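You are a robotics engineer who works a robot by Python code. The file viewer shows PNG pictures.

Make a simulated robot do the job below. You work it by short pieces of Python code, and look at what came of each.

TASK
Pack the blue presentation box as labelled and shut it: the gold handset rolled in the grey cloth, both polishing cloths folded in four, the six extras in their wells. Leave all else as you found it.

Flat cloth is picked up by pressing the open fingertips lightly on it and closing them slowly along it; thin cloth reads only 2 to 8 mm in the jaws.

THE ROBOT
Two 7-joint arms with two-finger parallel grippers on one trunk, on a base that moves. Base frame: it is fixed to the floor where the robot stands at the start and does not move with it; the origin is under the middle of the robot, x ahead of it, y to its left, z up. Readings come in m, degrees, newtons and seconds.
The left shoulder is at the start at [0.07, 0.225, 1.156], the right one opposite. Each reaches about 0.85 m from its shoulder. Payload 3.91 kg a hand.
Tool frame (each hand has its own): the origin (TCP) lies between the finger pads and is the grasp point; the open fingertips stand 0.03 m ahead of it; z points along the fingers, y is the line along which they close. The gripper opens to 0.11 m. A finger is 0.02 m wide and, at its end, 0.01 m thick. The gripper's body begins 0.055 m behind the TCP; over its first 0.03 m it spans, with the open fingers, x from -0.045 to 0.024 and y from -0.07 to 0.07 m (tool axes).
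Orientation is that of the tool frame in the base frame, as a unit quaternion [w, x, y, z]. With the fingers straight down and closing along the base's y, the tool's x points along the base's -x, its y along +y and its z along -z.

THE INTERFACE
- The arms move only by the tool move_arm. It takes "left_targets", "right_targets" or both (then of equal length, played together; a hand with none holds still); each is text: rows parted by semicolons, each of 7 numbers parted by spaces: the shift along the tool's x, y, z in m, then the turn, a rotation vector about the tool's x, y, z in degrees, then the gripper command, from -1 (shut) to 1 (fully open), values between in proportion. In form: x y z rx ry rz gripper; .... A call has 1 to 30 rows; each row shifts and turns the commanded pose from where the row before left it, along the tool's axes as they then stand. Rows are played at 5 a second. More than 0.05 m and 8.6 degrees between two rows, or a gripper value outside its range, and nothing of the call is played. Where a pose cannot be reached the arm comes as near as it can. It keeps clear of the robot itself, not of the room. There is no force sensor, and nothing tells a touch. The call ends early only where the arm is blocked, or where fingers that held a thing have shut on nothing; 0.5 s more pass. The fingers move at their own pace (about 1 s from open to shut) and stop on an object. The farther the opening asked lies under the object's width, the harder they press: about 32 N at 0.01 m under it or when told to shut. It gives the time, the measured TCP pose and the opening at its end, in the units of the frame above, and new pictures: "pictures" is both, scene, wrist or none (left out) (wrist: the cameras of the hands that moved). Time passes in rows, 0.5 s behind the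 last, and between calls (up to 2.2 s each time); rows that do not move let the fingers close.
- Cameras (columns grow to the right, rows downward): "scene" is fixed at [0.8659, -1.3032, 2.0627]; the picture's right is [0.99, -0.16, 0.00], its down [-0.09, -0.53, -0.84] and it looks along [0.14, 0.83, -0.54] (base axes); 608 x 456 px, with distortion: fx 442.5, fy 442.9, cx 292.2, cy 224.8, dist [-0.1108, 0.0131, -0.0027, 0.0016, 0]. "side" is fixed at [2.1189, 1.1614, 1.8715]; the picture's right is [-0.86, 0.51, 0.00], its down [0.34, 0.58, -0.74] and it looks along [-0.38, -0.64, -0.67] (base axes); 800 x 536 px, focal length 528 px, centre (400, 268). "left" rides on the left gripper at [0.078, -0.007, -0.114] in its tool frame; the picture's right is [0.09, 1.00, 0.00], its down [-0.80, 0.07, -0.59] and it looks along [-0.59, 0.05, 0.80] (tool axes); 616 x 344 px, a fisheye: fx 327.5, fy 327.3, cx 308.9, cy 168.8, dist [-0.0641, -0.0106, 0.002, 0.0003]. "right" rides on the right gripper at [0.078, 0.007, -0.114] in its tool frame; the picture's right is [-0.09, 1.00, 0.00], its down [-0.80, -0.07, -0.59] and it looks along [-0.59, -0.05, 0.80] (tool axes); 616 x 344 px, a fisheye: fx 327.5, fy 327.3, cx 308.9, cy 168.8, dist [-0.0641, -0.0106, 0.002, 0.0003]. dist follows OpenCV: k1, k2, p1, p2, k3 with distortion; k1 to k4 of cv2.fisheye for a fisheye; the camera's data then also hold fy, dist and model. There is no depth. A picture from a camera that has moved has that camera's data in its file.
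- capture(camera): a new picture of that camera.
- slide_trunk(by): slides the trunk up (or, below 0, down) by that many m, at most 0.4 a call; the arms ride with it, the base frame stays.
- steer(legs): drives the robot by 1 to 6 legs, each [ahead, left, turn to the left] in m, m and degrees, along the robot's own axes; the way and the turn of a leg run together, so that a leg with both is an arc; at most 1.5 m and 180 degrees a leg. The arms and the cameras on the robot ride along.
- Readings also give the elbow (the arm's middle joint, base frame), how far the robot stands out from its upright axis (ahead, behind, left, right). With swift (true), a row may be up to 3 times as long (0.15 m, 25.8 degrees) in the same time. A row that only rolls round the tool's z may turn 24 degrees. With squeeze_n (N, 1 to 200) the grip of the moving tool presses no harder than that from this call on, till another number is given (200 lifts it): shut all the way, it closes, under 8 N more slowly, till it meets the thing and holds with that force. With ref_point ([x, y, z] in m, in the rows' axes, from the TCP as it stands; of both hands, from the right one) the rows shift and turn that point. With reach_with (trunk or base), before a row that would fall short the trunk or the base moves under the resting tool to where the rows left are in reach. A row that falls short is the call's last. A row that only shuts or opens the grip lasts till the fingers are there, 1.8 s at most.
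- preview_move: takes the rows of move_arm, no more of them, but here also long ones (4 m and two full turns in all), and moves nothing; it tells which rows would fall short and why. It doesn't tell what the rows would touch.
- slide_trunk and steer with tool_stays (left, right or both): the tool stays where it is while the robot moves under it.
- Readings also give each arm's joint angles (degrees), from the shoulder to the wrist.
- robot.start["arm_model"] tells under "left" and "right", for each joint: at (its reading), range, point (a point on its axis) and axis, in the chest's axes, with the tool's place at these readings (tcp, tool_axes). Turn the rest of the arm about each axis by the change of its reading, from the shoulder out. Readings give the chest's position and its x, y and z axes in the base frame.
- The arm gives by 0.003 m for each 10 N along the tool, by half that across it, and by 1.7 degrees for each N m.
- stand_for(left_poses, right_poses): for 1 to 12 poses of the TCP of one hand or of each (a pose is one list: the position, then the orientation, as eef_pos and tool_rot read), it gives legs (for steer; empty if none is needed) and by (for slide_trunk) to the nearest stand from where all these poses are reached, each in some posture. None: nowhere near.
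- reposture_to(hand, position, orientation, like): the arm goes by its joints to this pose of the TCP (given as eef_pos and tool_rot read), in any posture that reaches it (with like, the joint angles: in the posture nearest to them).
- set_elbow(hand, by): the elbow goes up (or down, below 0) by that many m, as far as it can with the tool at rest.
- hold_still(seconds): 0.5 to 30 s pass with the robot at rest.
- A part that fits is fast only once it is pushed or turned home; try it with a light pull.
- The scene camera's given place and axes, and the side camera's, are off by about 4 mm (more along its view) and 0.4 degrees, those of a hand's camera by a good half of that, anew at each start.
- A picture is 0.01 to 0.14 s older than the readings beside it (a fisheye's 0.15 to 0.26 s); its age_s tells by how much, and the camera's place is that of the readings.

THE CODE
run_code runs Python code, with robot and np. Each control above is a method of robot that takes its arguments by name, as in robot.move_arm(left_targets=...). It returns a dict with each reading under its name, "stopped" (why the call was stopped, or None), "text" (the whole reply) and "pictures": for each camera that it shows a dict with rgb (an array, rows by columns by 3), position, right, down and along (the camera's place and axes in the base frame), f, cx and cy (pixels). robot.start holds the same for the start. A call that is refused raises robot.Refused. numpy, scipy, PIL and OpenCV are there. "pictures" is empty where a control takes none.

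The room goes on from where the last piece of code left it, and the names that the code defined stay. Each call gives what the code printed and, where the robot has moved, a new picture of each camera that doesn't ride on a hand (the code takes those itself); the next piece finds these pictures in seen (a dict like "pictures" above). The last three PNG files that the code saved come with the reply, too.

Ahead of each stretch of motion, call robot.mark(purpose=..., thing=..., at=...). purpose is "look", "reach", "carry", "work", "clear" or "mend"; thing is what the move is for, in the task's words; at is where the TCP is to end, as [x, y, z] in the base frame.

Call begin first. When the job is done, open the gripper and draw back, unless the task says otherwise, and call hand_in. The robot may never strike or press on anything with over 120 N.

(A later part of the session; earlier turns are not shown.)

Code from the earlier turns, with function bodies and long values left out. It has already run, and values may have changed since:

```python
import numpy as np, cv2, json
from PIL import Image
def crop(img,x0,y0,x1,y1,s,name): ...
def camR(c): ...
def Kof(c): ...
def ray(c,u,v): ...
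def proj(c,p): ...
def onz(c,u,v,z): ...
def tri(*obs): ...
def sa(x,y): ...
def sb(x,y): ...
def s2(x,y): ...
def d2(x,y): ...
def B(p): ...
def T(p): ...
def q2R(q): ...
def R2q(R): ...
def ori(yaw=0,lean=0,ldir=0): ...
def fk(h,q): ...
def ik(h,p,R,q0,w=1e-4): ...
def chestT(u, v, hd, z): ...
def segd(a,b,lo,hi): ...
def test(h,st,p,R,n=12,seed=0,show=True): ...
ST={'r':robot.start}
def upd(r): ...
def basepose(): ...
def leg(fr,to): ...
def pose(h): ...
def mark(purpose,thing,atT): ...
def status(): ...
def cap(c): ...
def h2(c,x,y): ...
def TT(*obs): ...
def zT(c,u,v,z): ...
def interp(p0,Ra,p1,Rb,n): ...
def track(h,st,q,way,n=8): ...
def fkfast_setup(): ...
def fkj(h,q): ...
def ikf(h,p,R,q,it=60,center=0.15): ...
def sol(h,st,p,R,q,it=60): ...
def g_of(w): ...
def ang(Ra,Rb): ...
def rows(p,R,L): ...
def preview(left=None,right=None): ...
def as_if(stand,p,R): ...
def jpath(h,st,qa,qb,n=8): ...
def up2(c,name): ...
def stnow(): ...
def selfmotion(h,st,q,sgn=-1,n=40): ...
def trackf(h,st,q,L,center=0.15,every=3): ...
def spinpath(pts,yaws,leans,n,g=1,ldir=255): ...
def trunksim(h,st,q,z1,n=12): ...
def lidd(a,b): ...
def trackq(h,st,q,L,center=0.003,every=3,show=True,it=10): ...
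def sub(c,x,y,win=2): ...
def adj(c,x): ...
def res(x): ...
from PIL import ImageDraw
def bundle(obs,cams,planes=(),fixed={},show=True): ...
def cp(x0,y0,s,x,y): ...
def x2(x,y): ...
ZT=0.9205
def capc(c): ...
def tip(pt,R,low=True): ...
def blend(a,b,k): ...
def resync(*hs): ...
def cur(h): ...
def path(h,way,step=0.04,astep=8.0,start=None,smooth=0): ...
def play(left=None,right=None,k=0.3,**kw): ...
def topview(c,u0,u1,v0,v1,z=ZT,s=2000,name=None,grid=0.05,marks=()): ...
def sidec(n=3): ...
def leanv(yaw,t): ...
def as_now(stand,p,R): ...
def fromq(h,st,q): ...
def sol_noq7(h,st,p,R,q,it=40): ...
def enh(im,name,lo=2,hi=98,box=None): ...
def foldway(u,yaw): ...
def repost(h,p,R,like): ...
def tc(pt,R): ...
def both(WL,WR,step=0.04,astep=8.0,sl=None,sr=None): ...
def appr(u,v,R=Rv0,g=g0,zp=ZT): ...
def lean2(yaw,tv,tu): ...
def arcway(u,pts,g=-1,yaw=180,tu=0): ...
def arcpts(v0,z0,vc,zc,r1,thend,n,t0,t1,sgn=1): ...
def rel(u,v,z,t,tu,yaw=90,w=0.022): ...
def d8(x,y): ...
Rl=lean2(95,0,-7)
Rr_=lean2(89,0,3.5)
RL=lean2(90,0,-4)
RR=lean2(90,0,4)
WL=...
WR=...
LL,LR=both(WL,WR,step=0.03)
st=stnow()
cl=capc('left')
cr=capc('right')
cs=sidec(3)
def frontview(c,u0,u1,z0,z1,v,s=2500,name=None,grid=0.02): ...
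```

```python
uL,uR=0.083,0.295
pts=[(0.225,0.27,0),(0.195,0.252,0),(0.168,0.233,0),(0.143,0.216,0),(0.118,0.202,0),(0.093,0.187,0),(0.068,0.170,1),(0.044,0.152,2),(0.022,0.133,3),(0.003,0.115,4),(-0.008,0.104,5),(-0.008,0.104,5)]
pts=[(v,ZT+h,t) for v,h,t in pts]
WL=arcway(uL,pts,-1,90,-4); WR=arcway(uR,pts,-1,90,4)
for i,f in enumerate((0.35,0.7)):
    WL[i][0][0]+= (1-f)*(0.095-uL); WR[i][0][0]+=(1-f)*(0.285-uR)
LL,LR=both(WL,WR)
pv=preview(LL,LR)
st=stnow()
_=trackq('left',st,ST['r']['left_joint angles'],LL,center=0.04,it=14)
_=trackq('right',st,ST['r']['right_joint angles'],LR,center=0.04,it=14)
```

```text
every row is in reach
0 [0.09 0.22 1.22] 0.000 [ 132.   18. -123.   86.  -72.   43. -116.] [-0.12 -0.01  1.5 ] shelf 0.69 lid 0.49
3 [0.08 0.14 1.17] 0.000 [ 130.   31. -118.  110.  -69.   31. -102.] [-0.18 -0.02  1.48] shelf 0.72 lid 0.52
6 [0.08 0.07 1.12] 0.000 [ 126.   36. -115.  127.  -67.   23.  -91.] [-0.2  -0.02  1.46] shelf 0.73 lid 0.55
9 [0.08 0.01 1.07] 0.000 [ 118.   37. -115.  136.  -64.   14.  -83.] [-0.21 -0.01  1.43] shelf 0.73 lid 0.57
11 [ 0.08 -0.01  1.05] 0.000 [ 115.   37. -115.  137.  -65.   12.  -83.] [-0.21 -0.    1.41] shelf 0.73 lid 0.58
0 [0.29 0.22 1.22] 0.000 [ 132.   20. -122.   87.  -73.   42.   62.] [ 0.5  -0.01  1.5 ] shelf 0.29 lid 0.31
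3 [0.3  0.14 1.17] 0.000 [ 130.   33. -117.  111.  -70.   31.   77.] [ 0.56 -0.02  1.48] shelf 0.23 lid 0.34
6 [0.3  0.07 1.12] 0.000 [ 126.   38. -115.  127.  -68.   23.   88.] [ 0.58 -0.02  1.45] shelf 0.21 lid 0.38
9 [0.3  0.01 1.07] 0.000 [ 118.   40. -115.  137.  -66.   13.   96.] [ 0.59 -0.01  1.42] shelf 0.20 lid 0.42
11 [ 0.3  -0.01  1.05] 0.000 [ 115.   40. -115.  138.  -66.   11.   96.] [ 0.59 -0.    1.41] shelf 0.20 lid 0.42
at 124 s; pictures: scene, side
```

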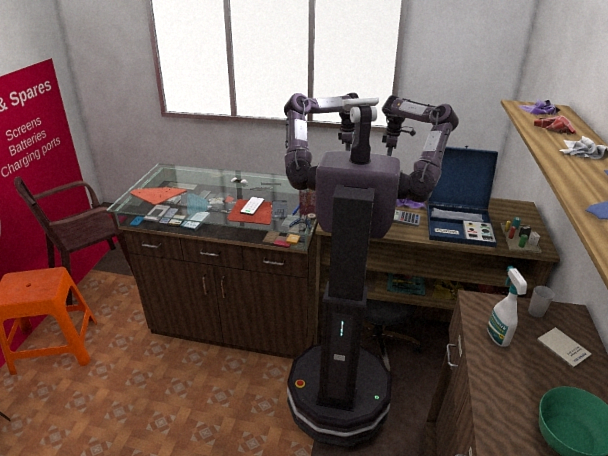

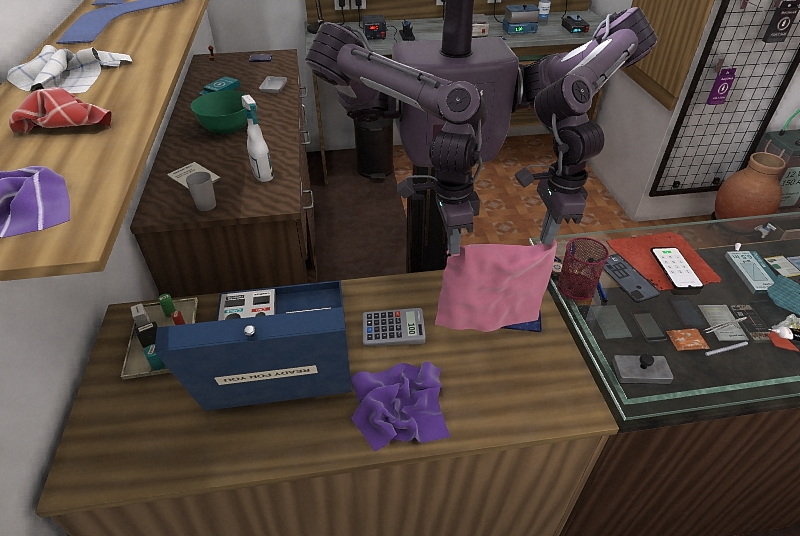

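```python
uL,uR=0.079,0.291
WL=arcway(uL,pts,-1,90,-4); WR=arcway(uR,pts,-1,90,4)
for i,f in enumerate((0.35,0.7)):
    WL[i][0][0]+= (1-f)*(0.095-uL); WR[i][0][0]+=(1-f)*(0.285-uR)
LL,LR=both(WL,WR)
mark('work','pink polishing cloth: lay its lower half flat',LR[-1][0])
r=play(LL,LR,k=0.5)
cl=capc('left'); cr=capc('right')
up2(cl,'/tmp/l.png'); up2(cr,'/tmp/r.png')
cs=sidec(3)
topview(cs,0.0,0.4,-0.1,0.28,ZT,2600,'/tmp/s.png',grid=0.02);
```

```text
left at [ 0.0776 -0.0063  1.054 ] err [ 0.0007 -0.0009 -0.0003] 0.3deg w 0.0016 q [ 120   37 -119  139  -61   12  -82] elb [-0.21 -0.    1.43]
right at [ 0.2924 -0.0067  1.0542] err [-0.0007 -0.0013 -0.0001] 0.3deg w 0.002 q [ 119   37 -119  139  -62   12   99] elb [ 0.58 -0.    1.43]
at 127 s; pictures: scene, side, l.png, r.png, s.png
```

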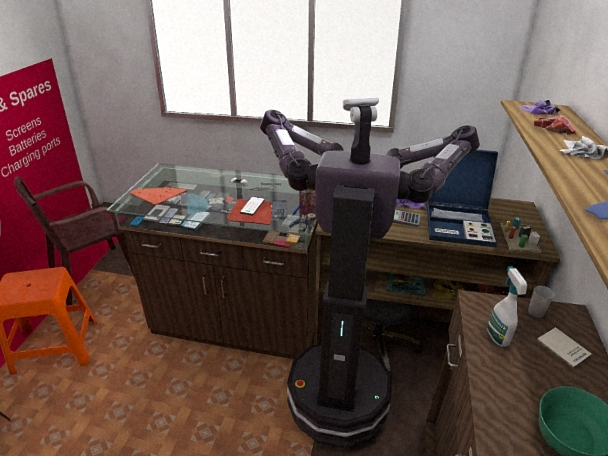

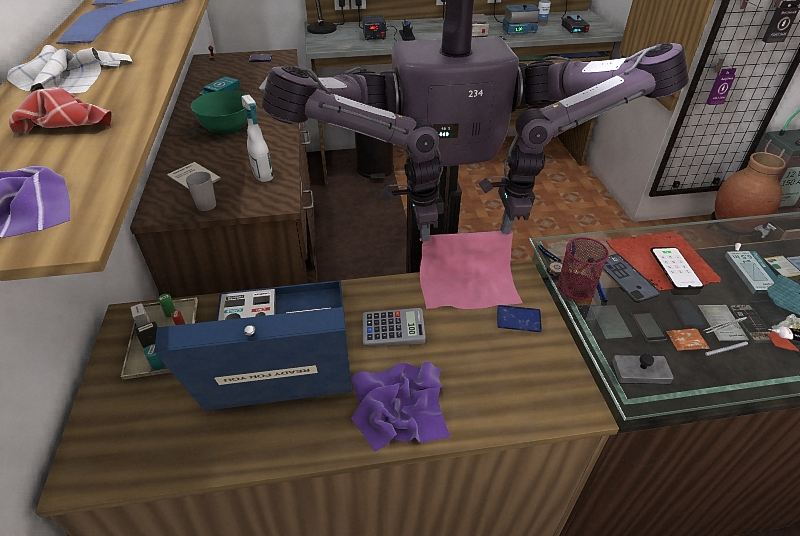

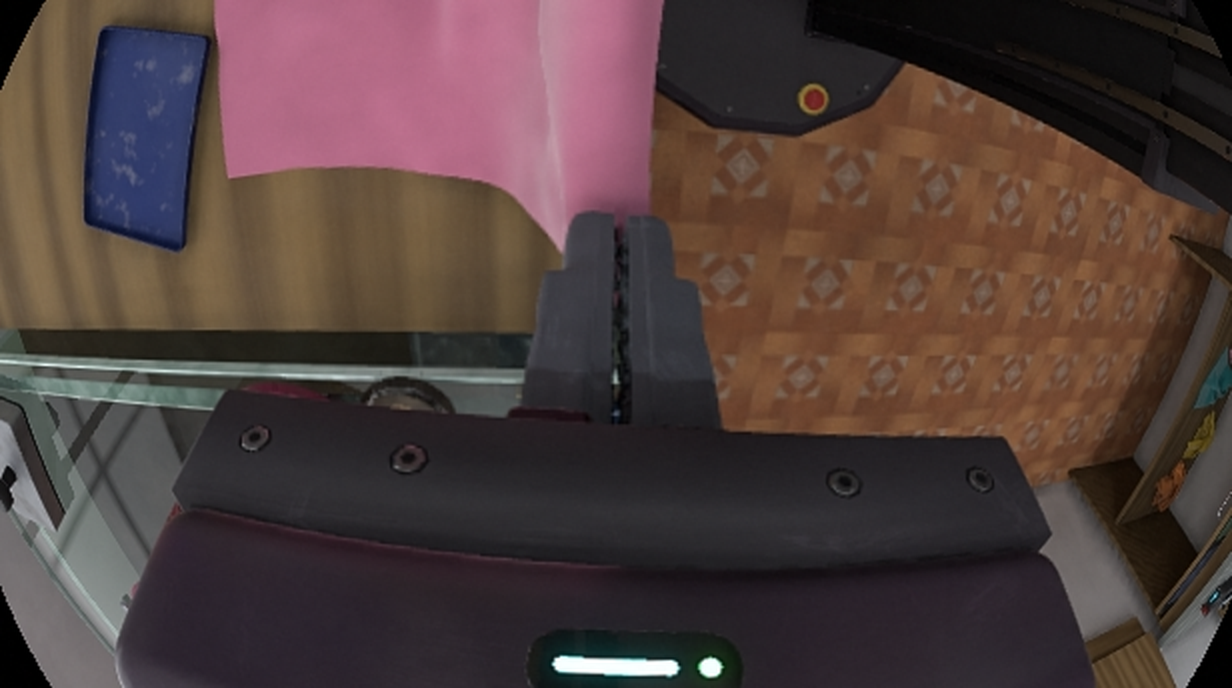

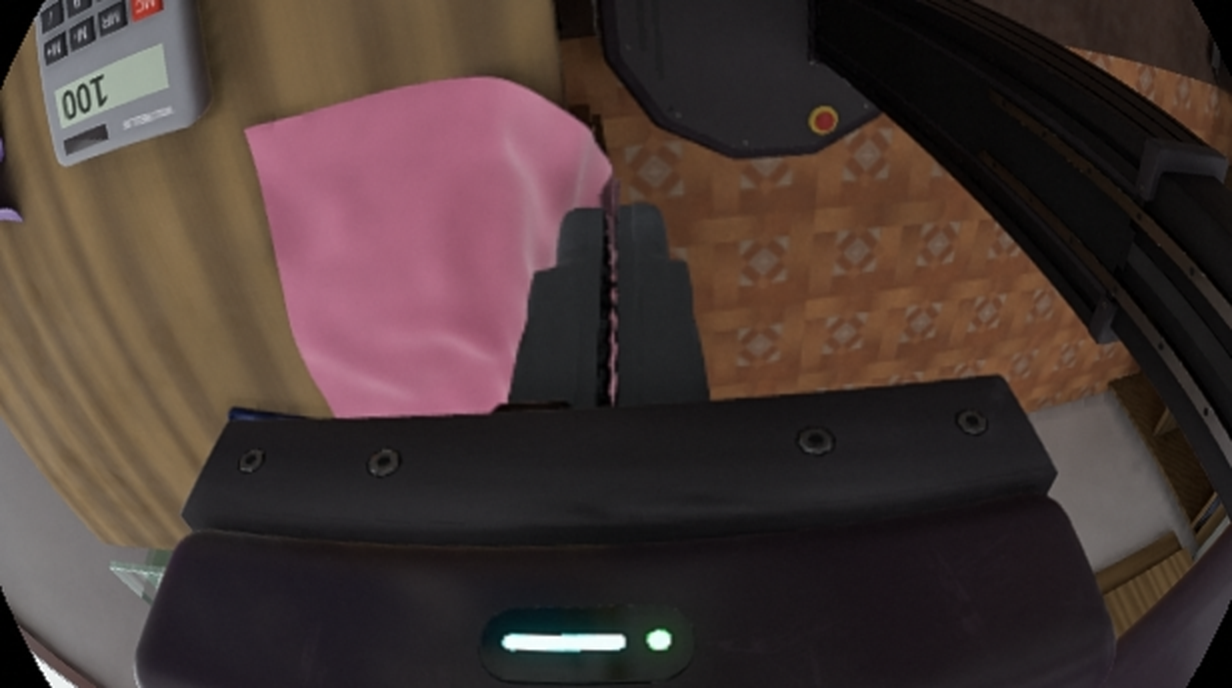

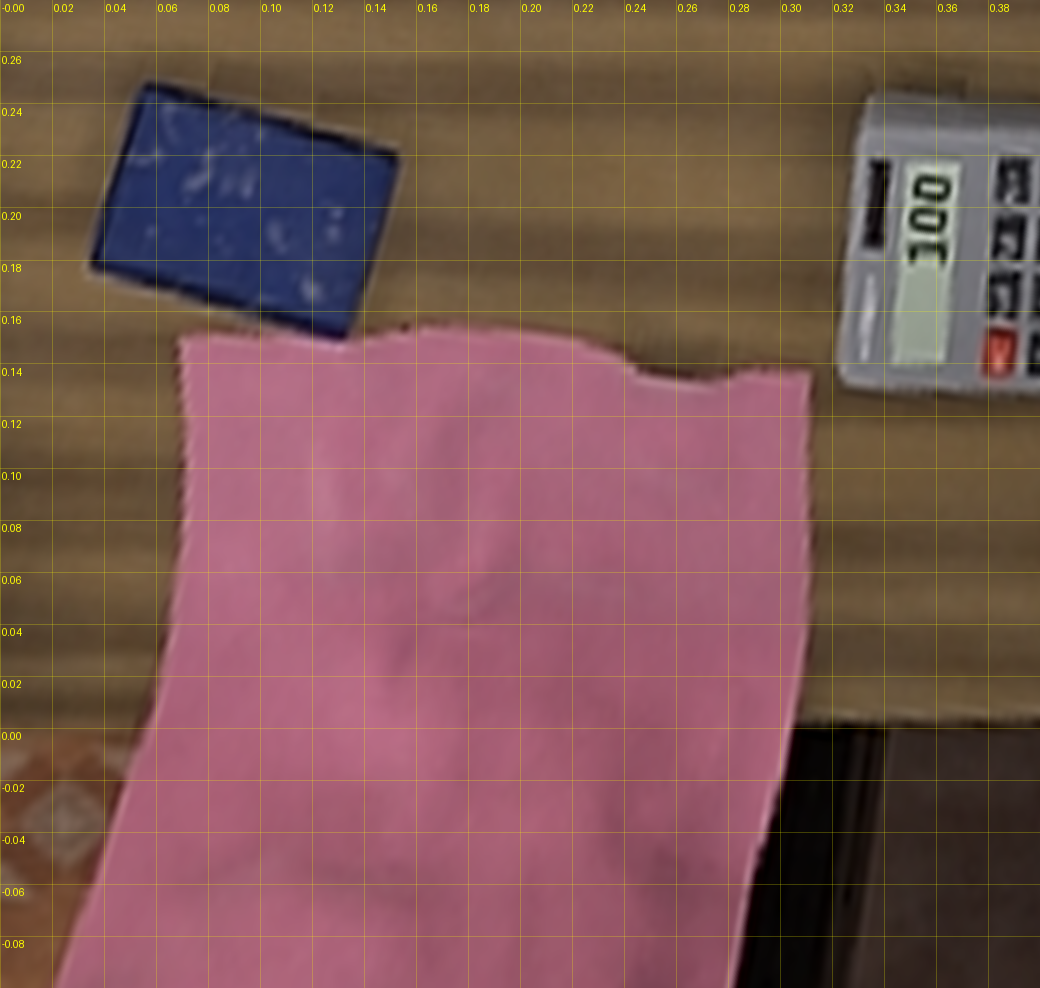

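```python
print(zT(*h2(cl,230,179),ZT+0.001), zT(*h2(cr,246,130),ZT+0.001))
def foldway(u0,u1,v0,h0,t0,v1,h1,t1,tu,n=9,yaw=90,bulge=1.0):
    W=[]
    for s_ in np.linspace(0,1,n+1)[1:]:
        e=s_*s_*(3-2*s_)*0.5+0.5*s_; a=e*np.pi/2
        # quarter ellipse blended with a straight line
        fv=bulge*np.sin(a)+(1-bulge)*e; fh=bulge*np.cos(a)+(1-bulge)*(1-e)
        R=lean2(yaw,t0+(t1-t0)*min(1,e*1.15),tu)
        W.append((tc([u0+(u1-u0)*e,v0+(v1-v0)*fv,ZT+h1+(h0-h1)*fh],R),R,-1,1))
    return W
def rel2(p,R,w=0.022,back=0.035,extra=(0,0.012,0.0)):
    up=R[:,1]*np.sign(R[2,1]); p=np.array(p,float); q=p+up*w/2*0.8
    return [(tc(q,R),R,g_of(w),1),(None,None,None,1),(tc(q-R[:,2]*back+np.array(extra),R),R,g_of(w),3)]
for t1 in (36,32):
    WL=foldway(0.079,0.087,-0.008,0.104,5,0.128,0.008,t1,-4,bulge=0.7); WR=foldway(0.291,0.298,-0.008,0.104,5,0.108,0.008,t1,4,bulge=0.7)
    WL+=rel2([0.087,0.128,ZT+0.008],WL[-1][1]); WR+=rel2([0.298,0.108,ZT+0.008],WR[-1][1])
    LL=path('left',WL); LR=path('right',WR)
    pv=preview(LL,LR)
    _=trackq('left',st,ST['r']['left_joint angles'],LL,center=0.04,it=14)
for w in WL[:9]: print((w[0]+w[1]@[0,0,0.03]-[0,0,ZT]).round(3))
```

```text
[0.0658 0.1528 0.9215] [0.3094 0.1382 0.9215]
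every row is in reach
0 [0.08 0.01 1.05] 0.000 [ 118.   36. -119.  133.  -62.   16.  -87.] [-0.2  -0.    1.42] shelf 0.74 lid 0.57
3 [0.08 0.08 1.03] 0.000 [ 109.   28. -122.  107.  -65.   31. -104.] [-0.17  0.03  1.4 ] shelf 0.73 lid 0.51
6 [0.08 0.13 0.98] 0.000 [ 100.   11. -132.   74.  -69.   52. -122.] [-0.08  0.07  1.35] shelf 0.72 lid 0.45
9 [0.08 0.14 0.96] 0.000 [  97.    7. -134.   69.  -68.   55. -124.] [-0.06  0.07  1.34] shelf 0.73 lid 0.44
12 [0.08 0.16 0.98] 0.000 [  99.    4. -139.   64.  -69.   62. -127.] [-0.05  0.07  1.35] shelf 0.72 lid 0.43
13 [0.08 0.17 0.99] 0.000 [ 100.    1. -142.   61.  -68.   66. -128.] [-0.04  0.07  1.36] shelf 0.71 lid 0.43
every row is in reach
0 [0.08 0.01 1.05] 0.000 [ 118.   36. -119.  133.  -62.   15.  -86.] [-0.2  -0.    1.42] shelf 0.74 lid 0.57
3 [0.08 0.08 1.03] 0.000 [ 110.   29. -121.  109.  -65.   29. -102.] [-0.17  0.03  1.4 ] shelf 0.73 lid 0.51
6 [0.08 0.13 0.98] 0.000 [ 100.   14. -129.   79.  -68.   46. -119.] [-0.1   0.06  1.36] shelf 0.73 lid 0.46
9 [0.08 0.14 0.96] 0.000 [  98.   12. -130.   74.  -67.   47. -121.] [-0.09  0.07  1.34] shelf 0.73 lid 0.45
12 [0.08 0.16 0.98] 0.000 [ 100.    9. -132.   70.  -69.   52. -124.] [-0.07  0.07  1.35] shelf 0.72 lid 0.44
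13 [0.08 0.17 0.99] 0.000 [ 101.    7. -134.   67.  -70.   55. -126.] [-0.06  0.07  1.36] shelf 0.72 lid 0.44
[0.08  0.006 0.101]
[0.08  0.025 0.096]
[0.081 0.047 0.088]
[0.082 0.069 0.077]
[0.084 0.089 0.062]
[0.085 0.106 0.047]
[0.086 0.117 0.031]
[0.086 0.124 0.018]
[0.087 0.128 0.008]
at 127 s; pictures: scene, side
```

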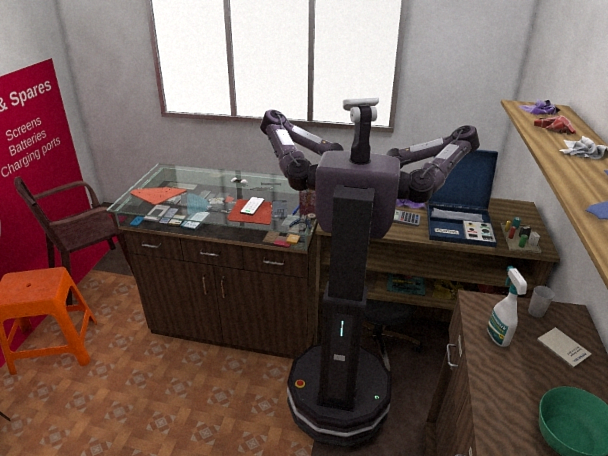

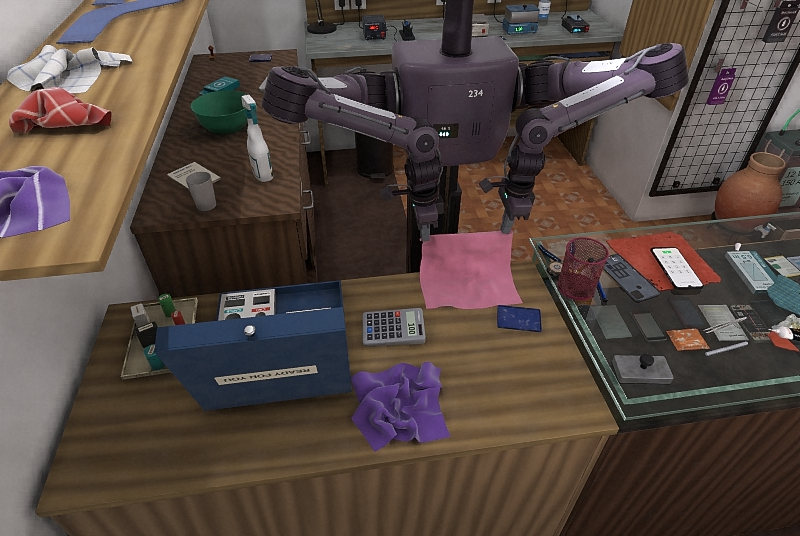

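```python
t1=36
WL=foldway(0.079,0.085,-0.008,0.104,5,0.129,0.009,t1,-4,bulge=0.75); WR=foldway(0.291,0.297,-0.008,0.104,5,0.109,0.009,t1,4,bulge=0.75)
LL=path('left',WL+[(None,None,None,1)]); LR=path('right',WR+[(None,None,None,1)])
mark('work','pink polishing cloth: first fold',LR[-1][0])
r=play(LL,LR,k=0.3)
cl=capc('left'); cr=capc('right')
up2(cl,'/tmp/l.png'); up2(cr,'/tmp/r.png')
cs=sidec(3)
topview(cs,0.0,0.4,-0.1,0.28,ZT,2600,'/tmp/s.png',grid=0.02);
```

```text
left at [0.0829 0.1464 0.9539] err [-0.0001 -0.0002  0.0002] 0.3deg w 0.0012 q [  98    8 -135   70  -66   55 -123] elb [-0.07  0.07  1.34]
right at [0.2986 0.1272 0.9534] err [-0.0005  0.0006 -0.0003] 0.2deg w 0.002 q [  98   13 -132   76  -67   50   58] elb [0.46 0.07 1.34]
at 129 s; pictures: scene, side, l.png, r.png, s.png
```

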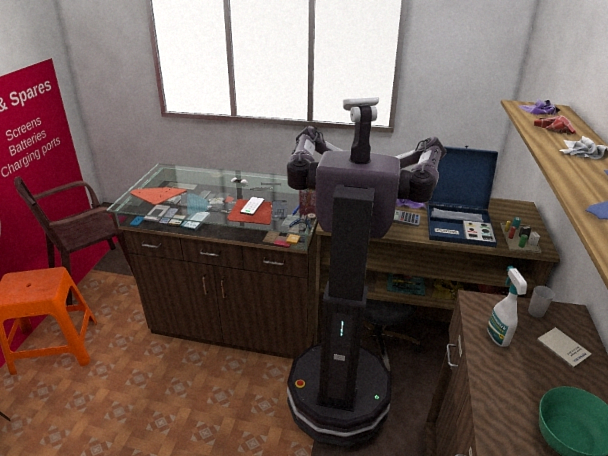

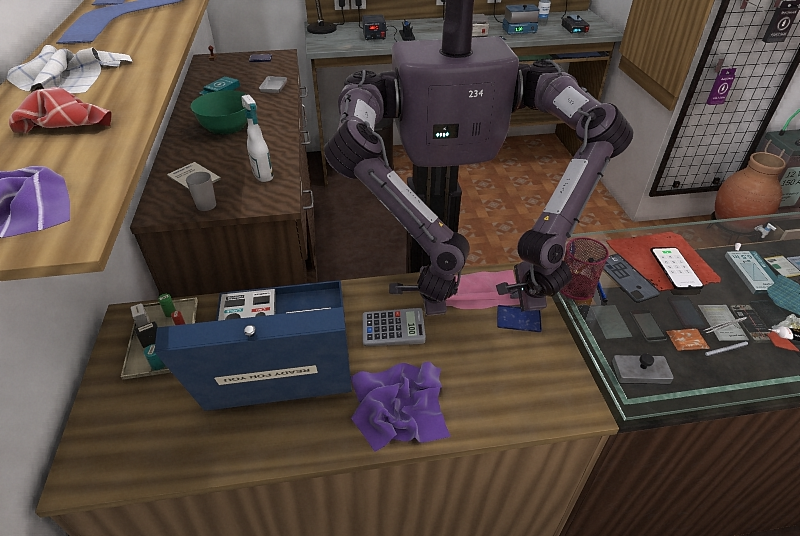

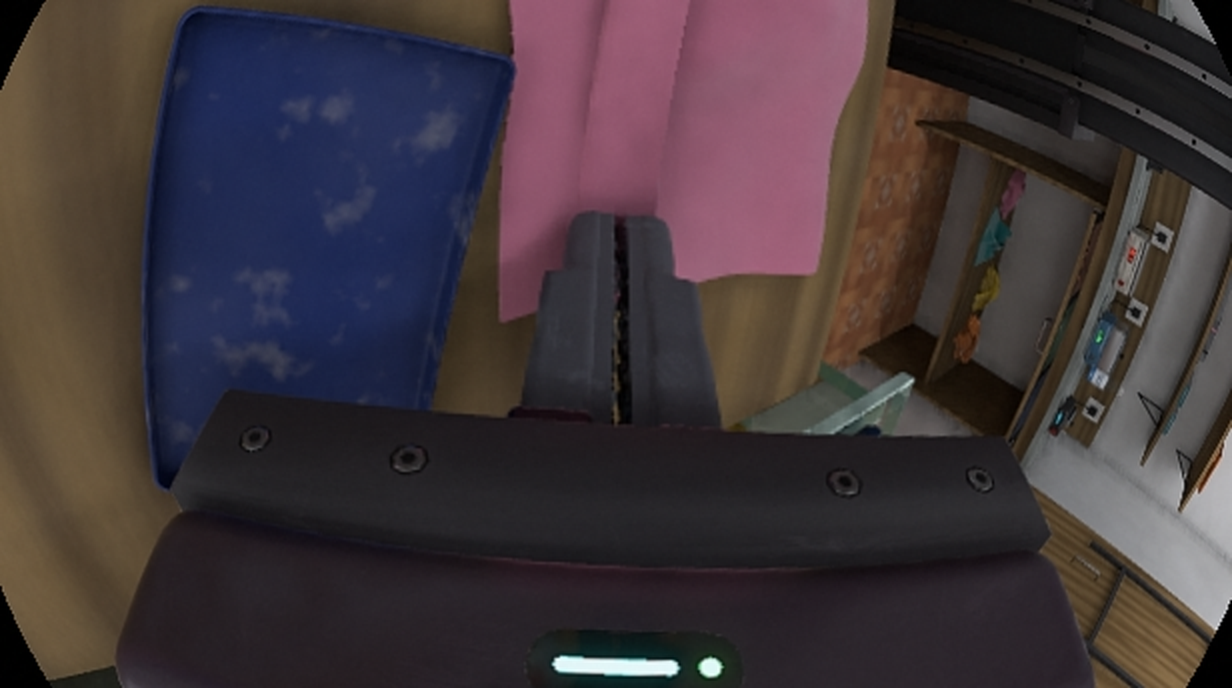

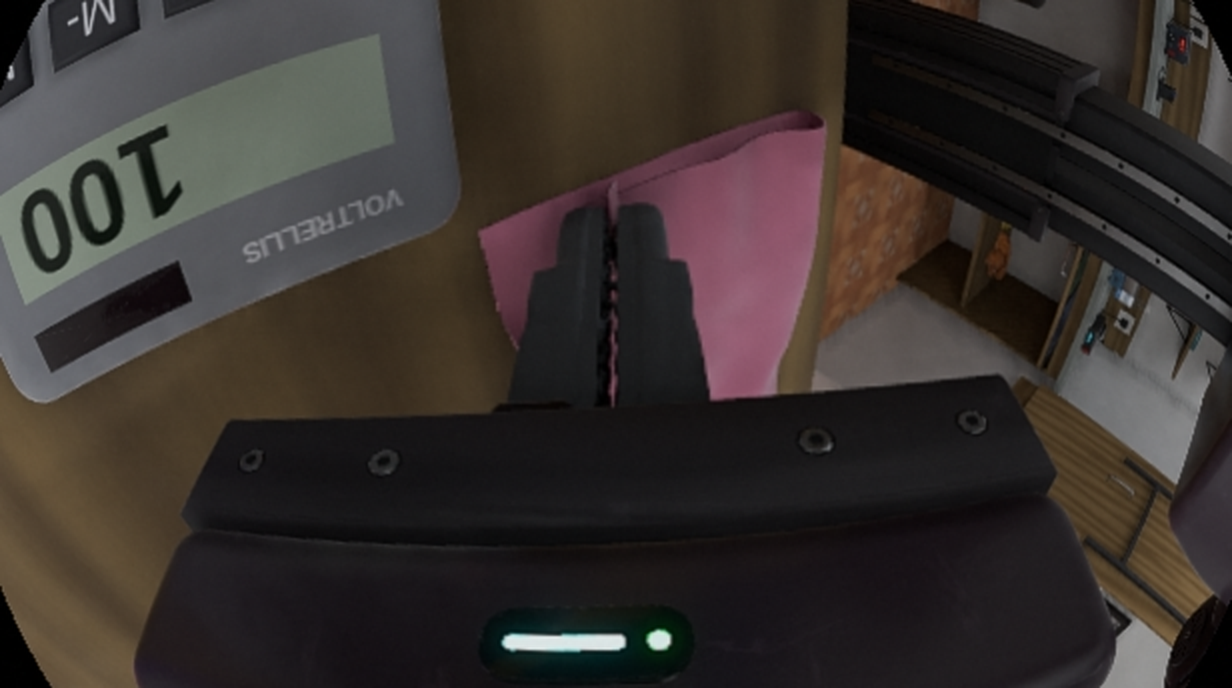

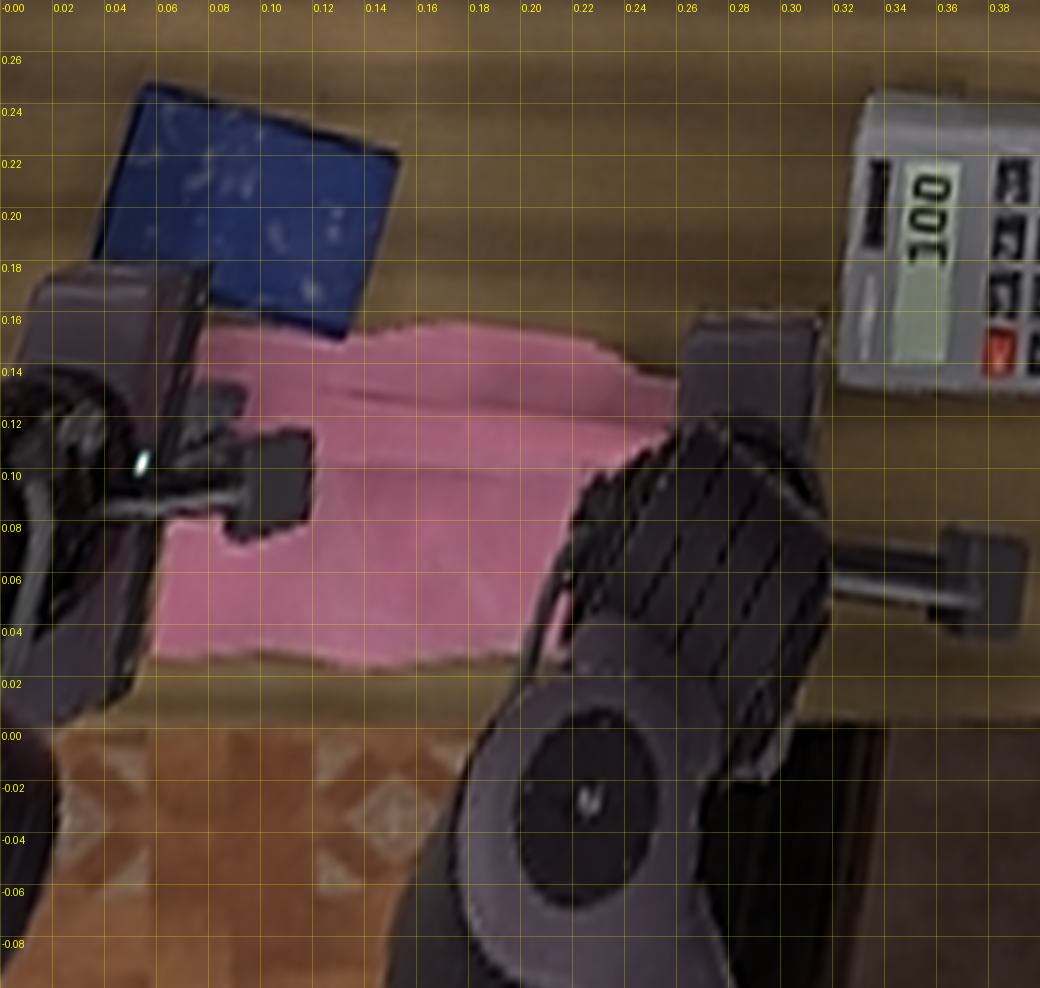

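```python
RLf=WL[-1][1]; RRf=WR[-1][1]
WL=rel2([0.085,0.129,ZT+0.009],RLf,w=0.024,back=0.045,extra=(0,0.018,0.0))+[(None,None,None,1)]
WR=rel2([0.297,0.109,ZT+0.009],RRf,w=0.024,back=0.045,extra=(0,0.018,0.0))+[(None,None,None,1)]
LL=path('left',WL); LR=path('right',WR)
pv=preview(LL,LR)
if 'every row' in pv['text']:
    mark('clear','pink polishing cloth: let go after the first fold',LR[-1][0])
    r=play(LL,LR,k=0.3)
    cl=capc('left'); cr=capc('right')
    up2(cl,'/tmp/l.png'); up2(cr,'/tmp/r.png')
    cs=sidec(3)
    topview(cs,0.0,0.4,-0.1,0.28,ZT,2600,'/tmp/s.png',grid=0.02);
```

```text
every row is in reach
left at [0.0795 0.1843 0.9958] err [-0.0003  0.0011  0.0001] 0.3deg w 0.0242 q [ 102    1 -143   61  -69   68 -129] elb [-0.03  0.07  1.36]
right at [0.3023 0.1641 0.9958] err [0.0001 0.0009 0.0001] 0.2deg w 0.0238 q [ 102    8 -137   68  -72   60   51] elb [0.44 0.07 1.36]
at 130 s; pictures: scene, side, l.png, r.png, s.png
```

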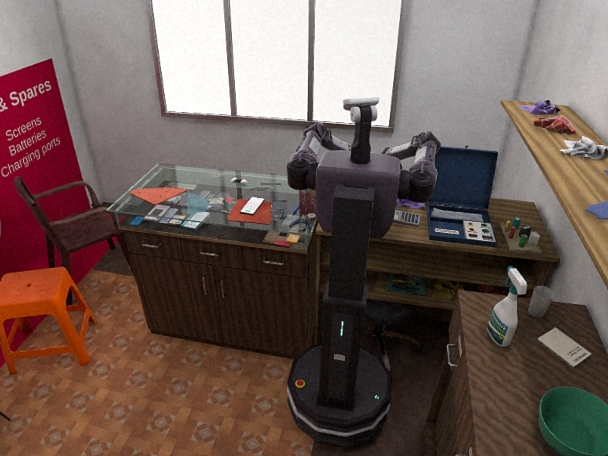

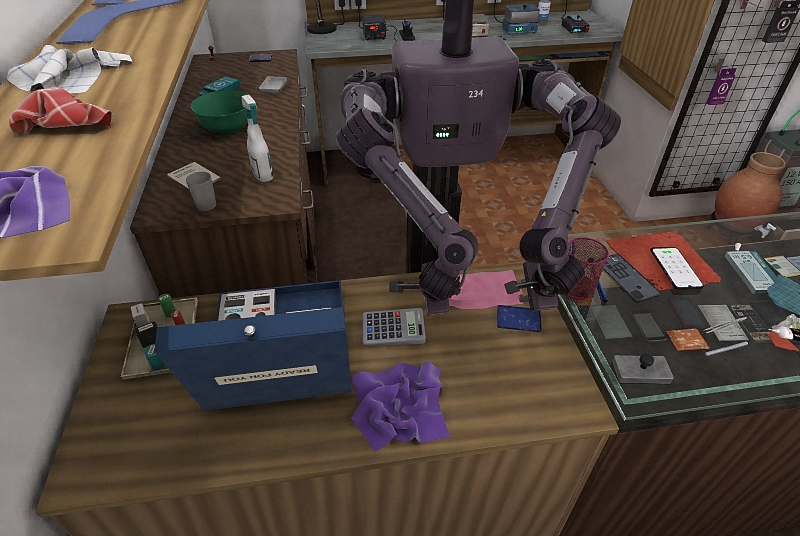

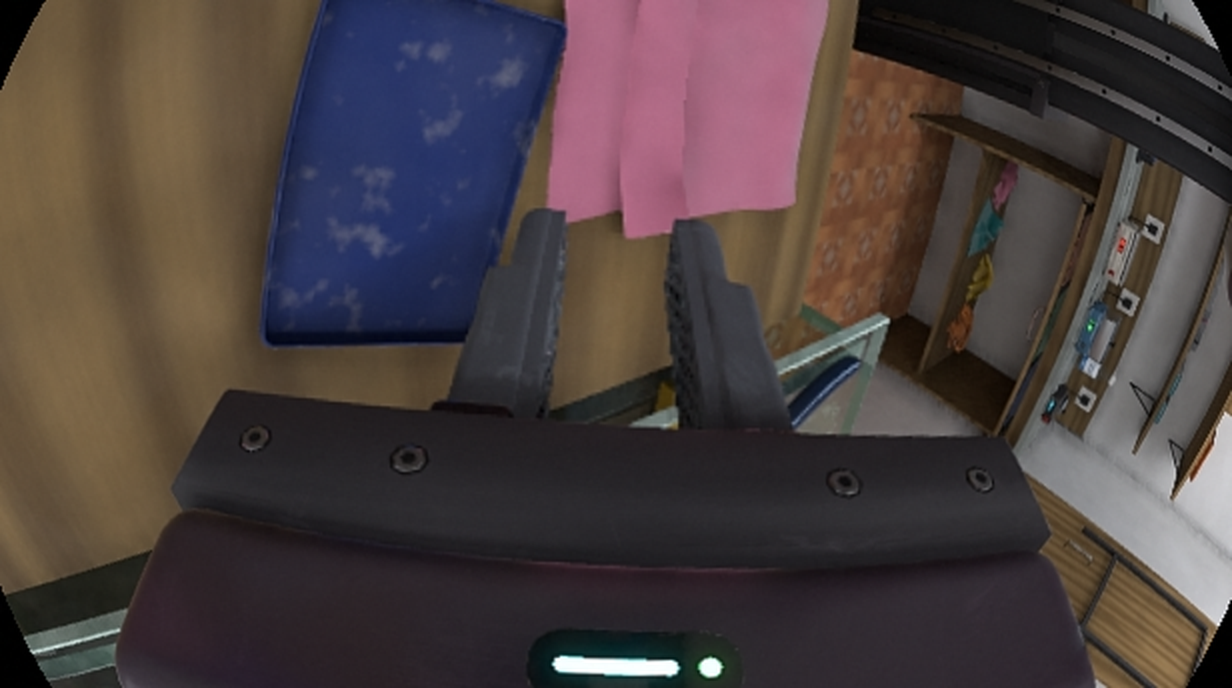

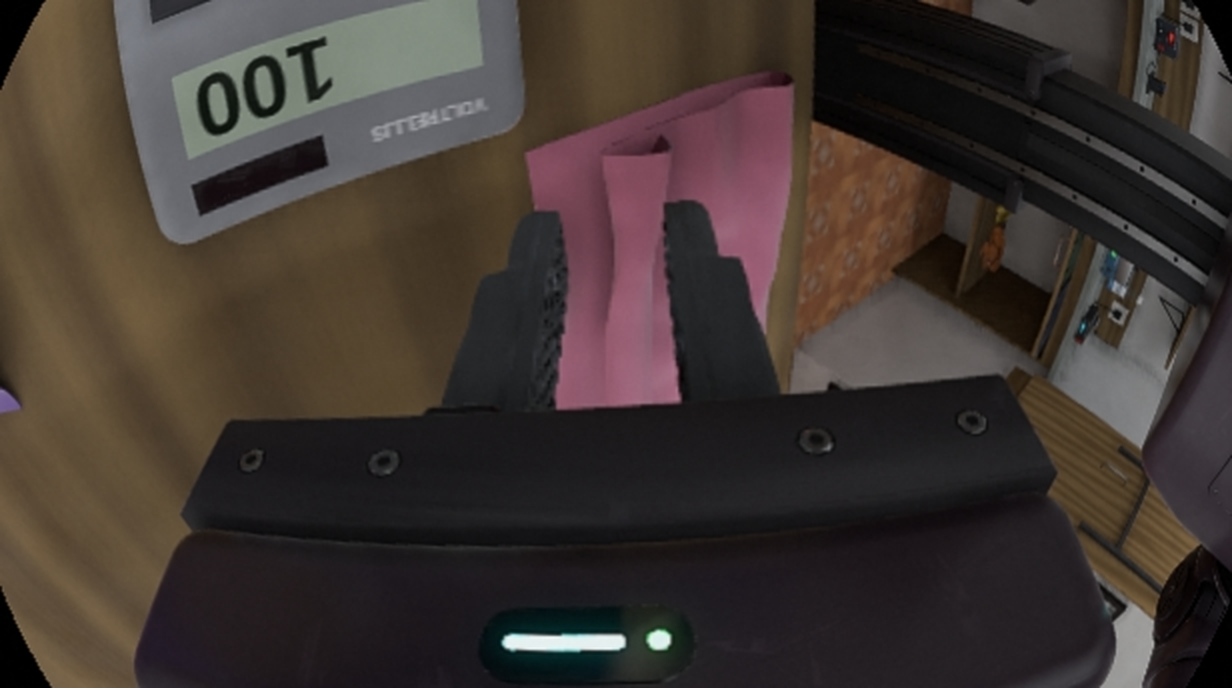

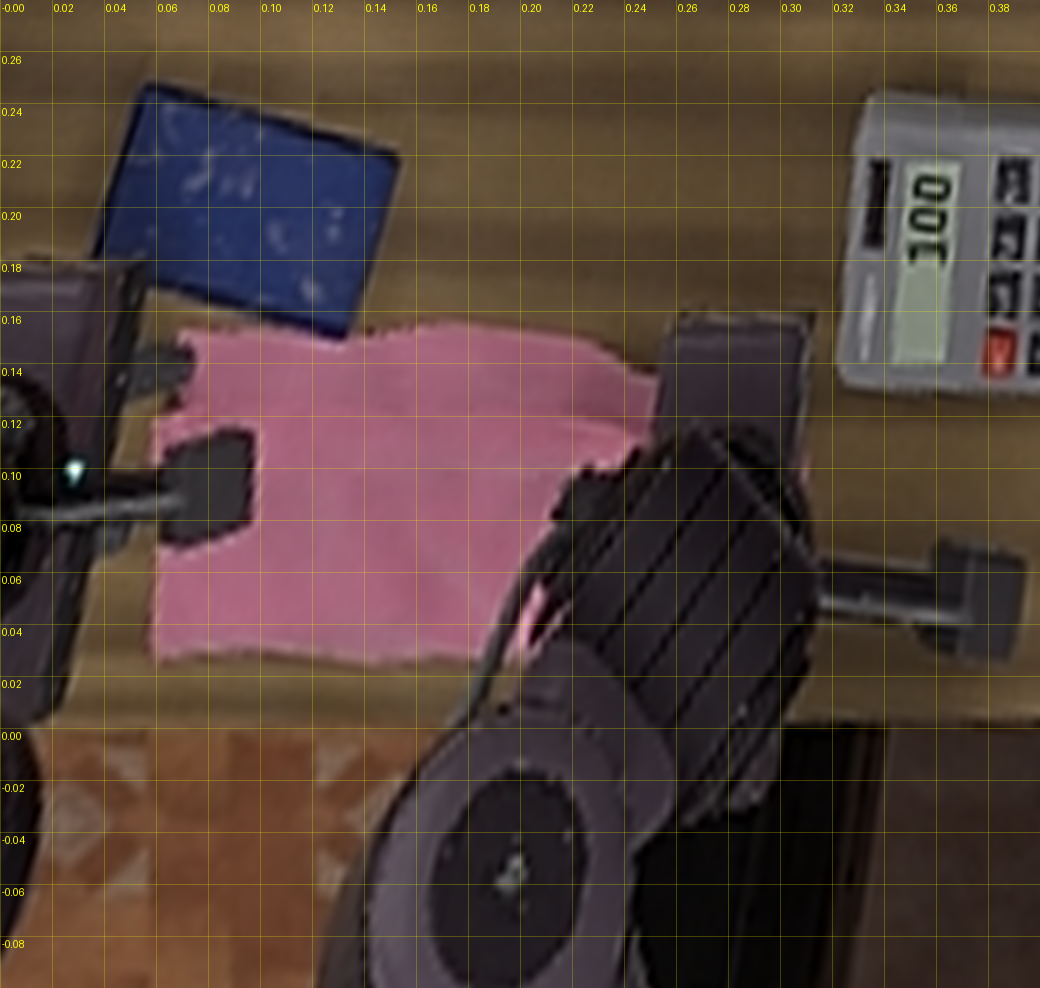

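```python
topview(cl,0.03,0.23,0.0,0.2,ZT+0.006,4500,'/tmp/l.png',grid=0.01)
topview(cr,0.14,0.34,0.0,0.2,ZT+0.006,4500,'/tmp/r.png',grid=0.01)
crop(np.clip(cr['rgb']*1.6,0,255).astype(np.uint8),250,25,410,135,7,'/tmp/c.png')
```

```text
at 130 s; pictures: l.png, r.png, c.png
```

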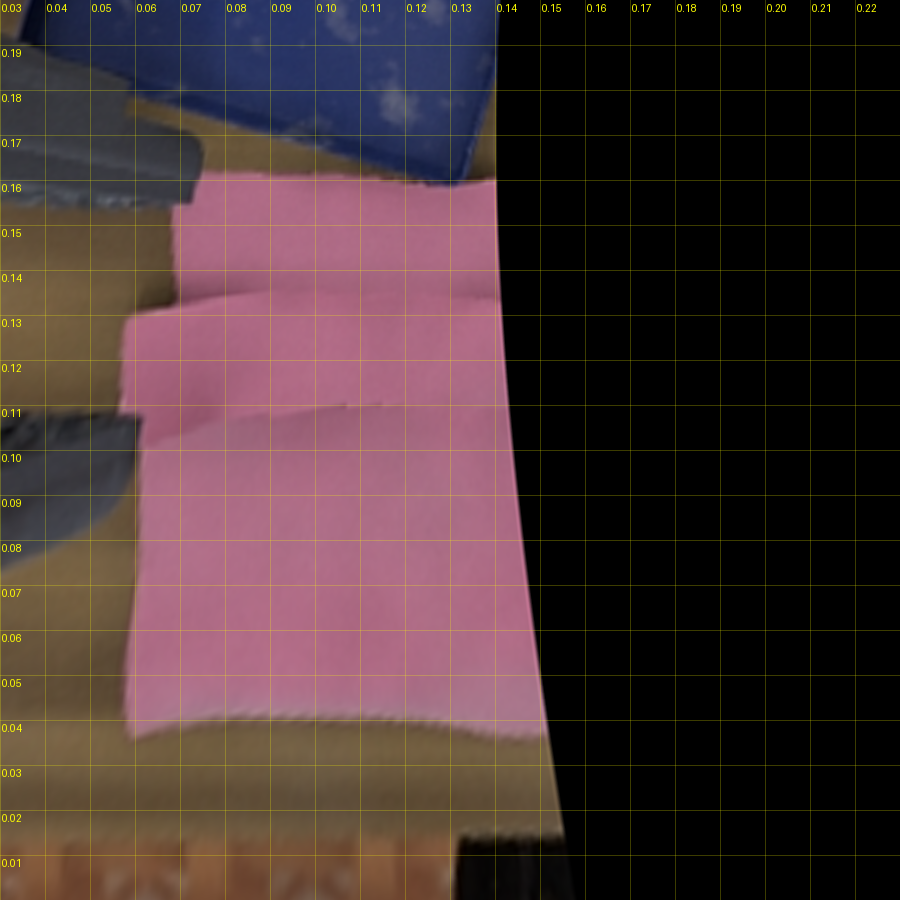

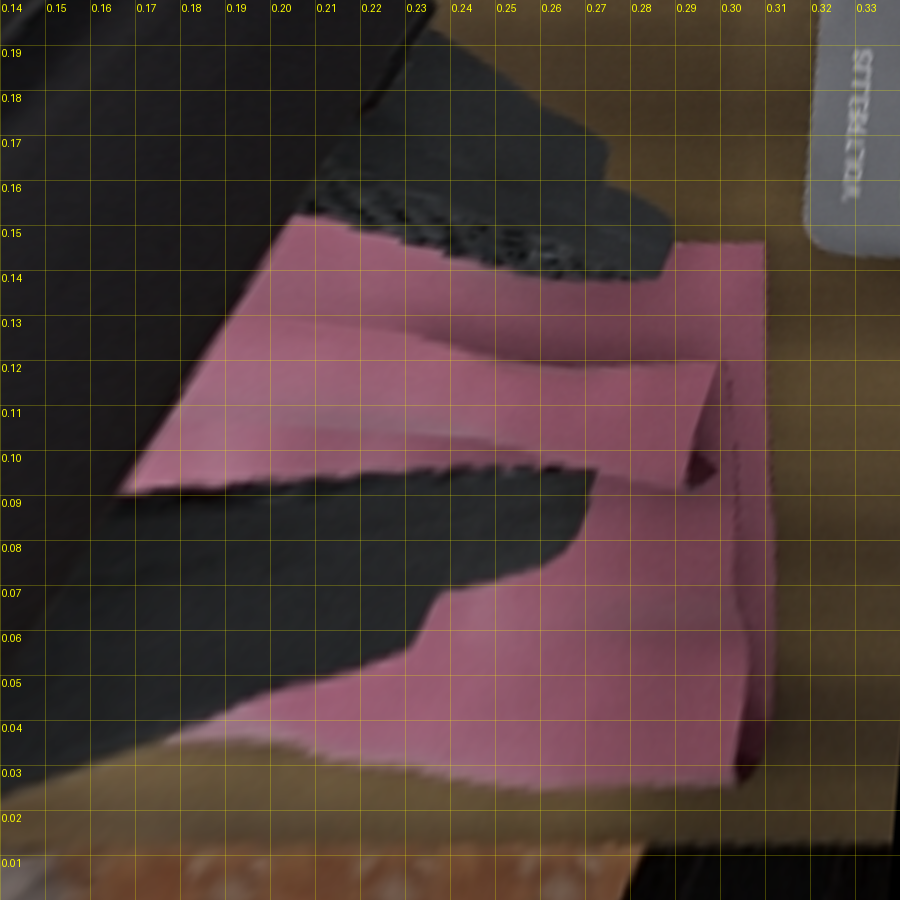

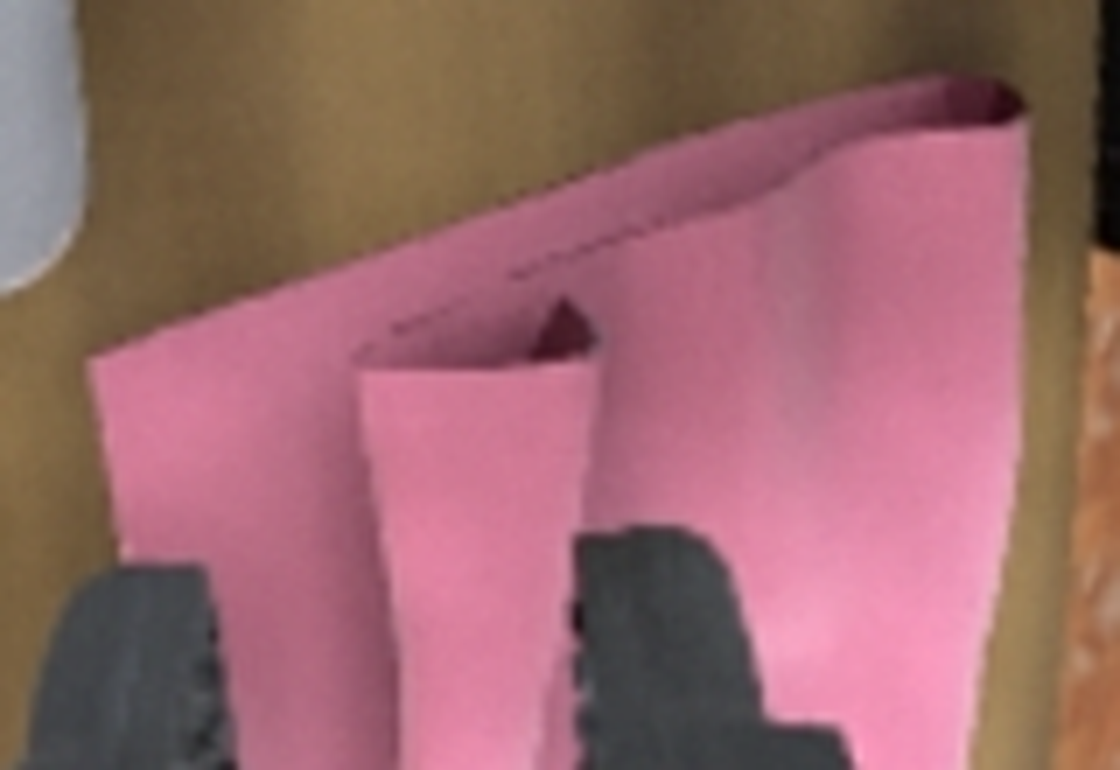

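```python
def edge_tcp(u,ve,h,R,half=0.011):
    # TCP so that the lowest +v edge of the shut fingertips is at (u,ve,ZT+h)
    y=R[:,1]*np.sign(R[1,1]); c=np.array([u,ve,ZT+h])-y*half; c[2]+=0.01*abs(R[2,0])
    return tc(c,R)
def sweep(u,v0,v1,tu,t=14):
    R=lean2(90,t,tu); Rm=lean2(90,24,tu)
    return [(edge_tcp(u,v0+0.02,0.035,Rm),Rm,-0.85,3),(edge_tcp(u,v0,0.014,R),R,-1,2),(edge_tcp(u,v0+0.002,0.0052,R),R,-1,1),(edge_tcp(u,v1-0.018,0.0055,R),R,-1,4),(edge_tcp(u,v1-0.006,0.010,R),R,-1,1),(edge_tcp(u,v1+0.004,0.03,R),R,-1,1),(edge_tcp(u,v1+0.005,0.06,R),R,-1,1),(None,None,None,1)]
LL=path('left',sweep(0.098,0.094,0.155,-4)); LR=path('right',sweep(0.270,0.078,0.148,4))
pv=preview(LL,LR)
if 'every row' in pv['text']:
    mark('work','pink polishing cloth: stroke the turned-back hem flat',LR[-1][0])
    r=play(LL,LR,k=0.3)
    cl=capc('left'); cr=capc('right')
    up2(cl,'/tmp/l.png'); up2(cr,'/tmp/r.png')
    cs=sidec(3)
    topview(cs,0.0,0.4,-0.1,0.28,ZT,2600,'/tmp/s.png',grid=0.02);
```

```text
every row is in reach
left at [0.0949 0.1573 1.0129] err [-0.001   0.0008  0.    ] 0.3deg w 0.0 q [ 108   22 -122   94  -64   28 -109] elb [-0.14  0.05  1.39]
right at [0.2725 0.1498 1.0118] err [ 0.0004  0.0003 -0.0011] 0.4deg w 0.0 q [ 107   23 -121   95  -65   28   72] elb [0.51 0.05 1.39]
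at 134 s; pictures: scene, side, l.png, r.png, s.png
```

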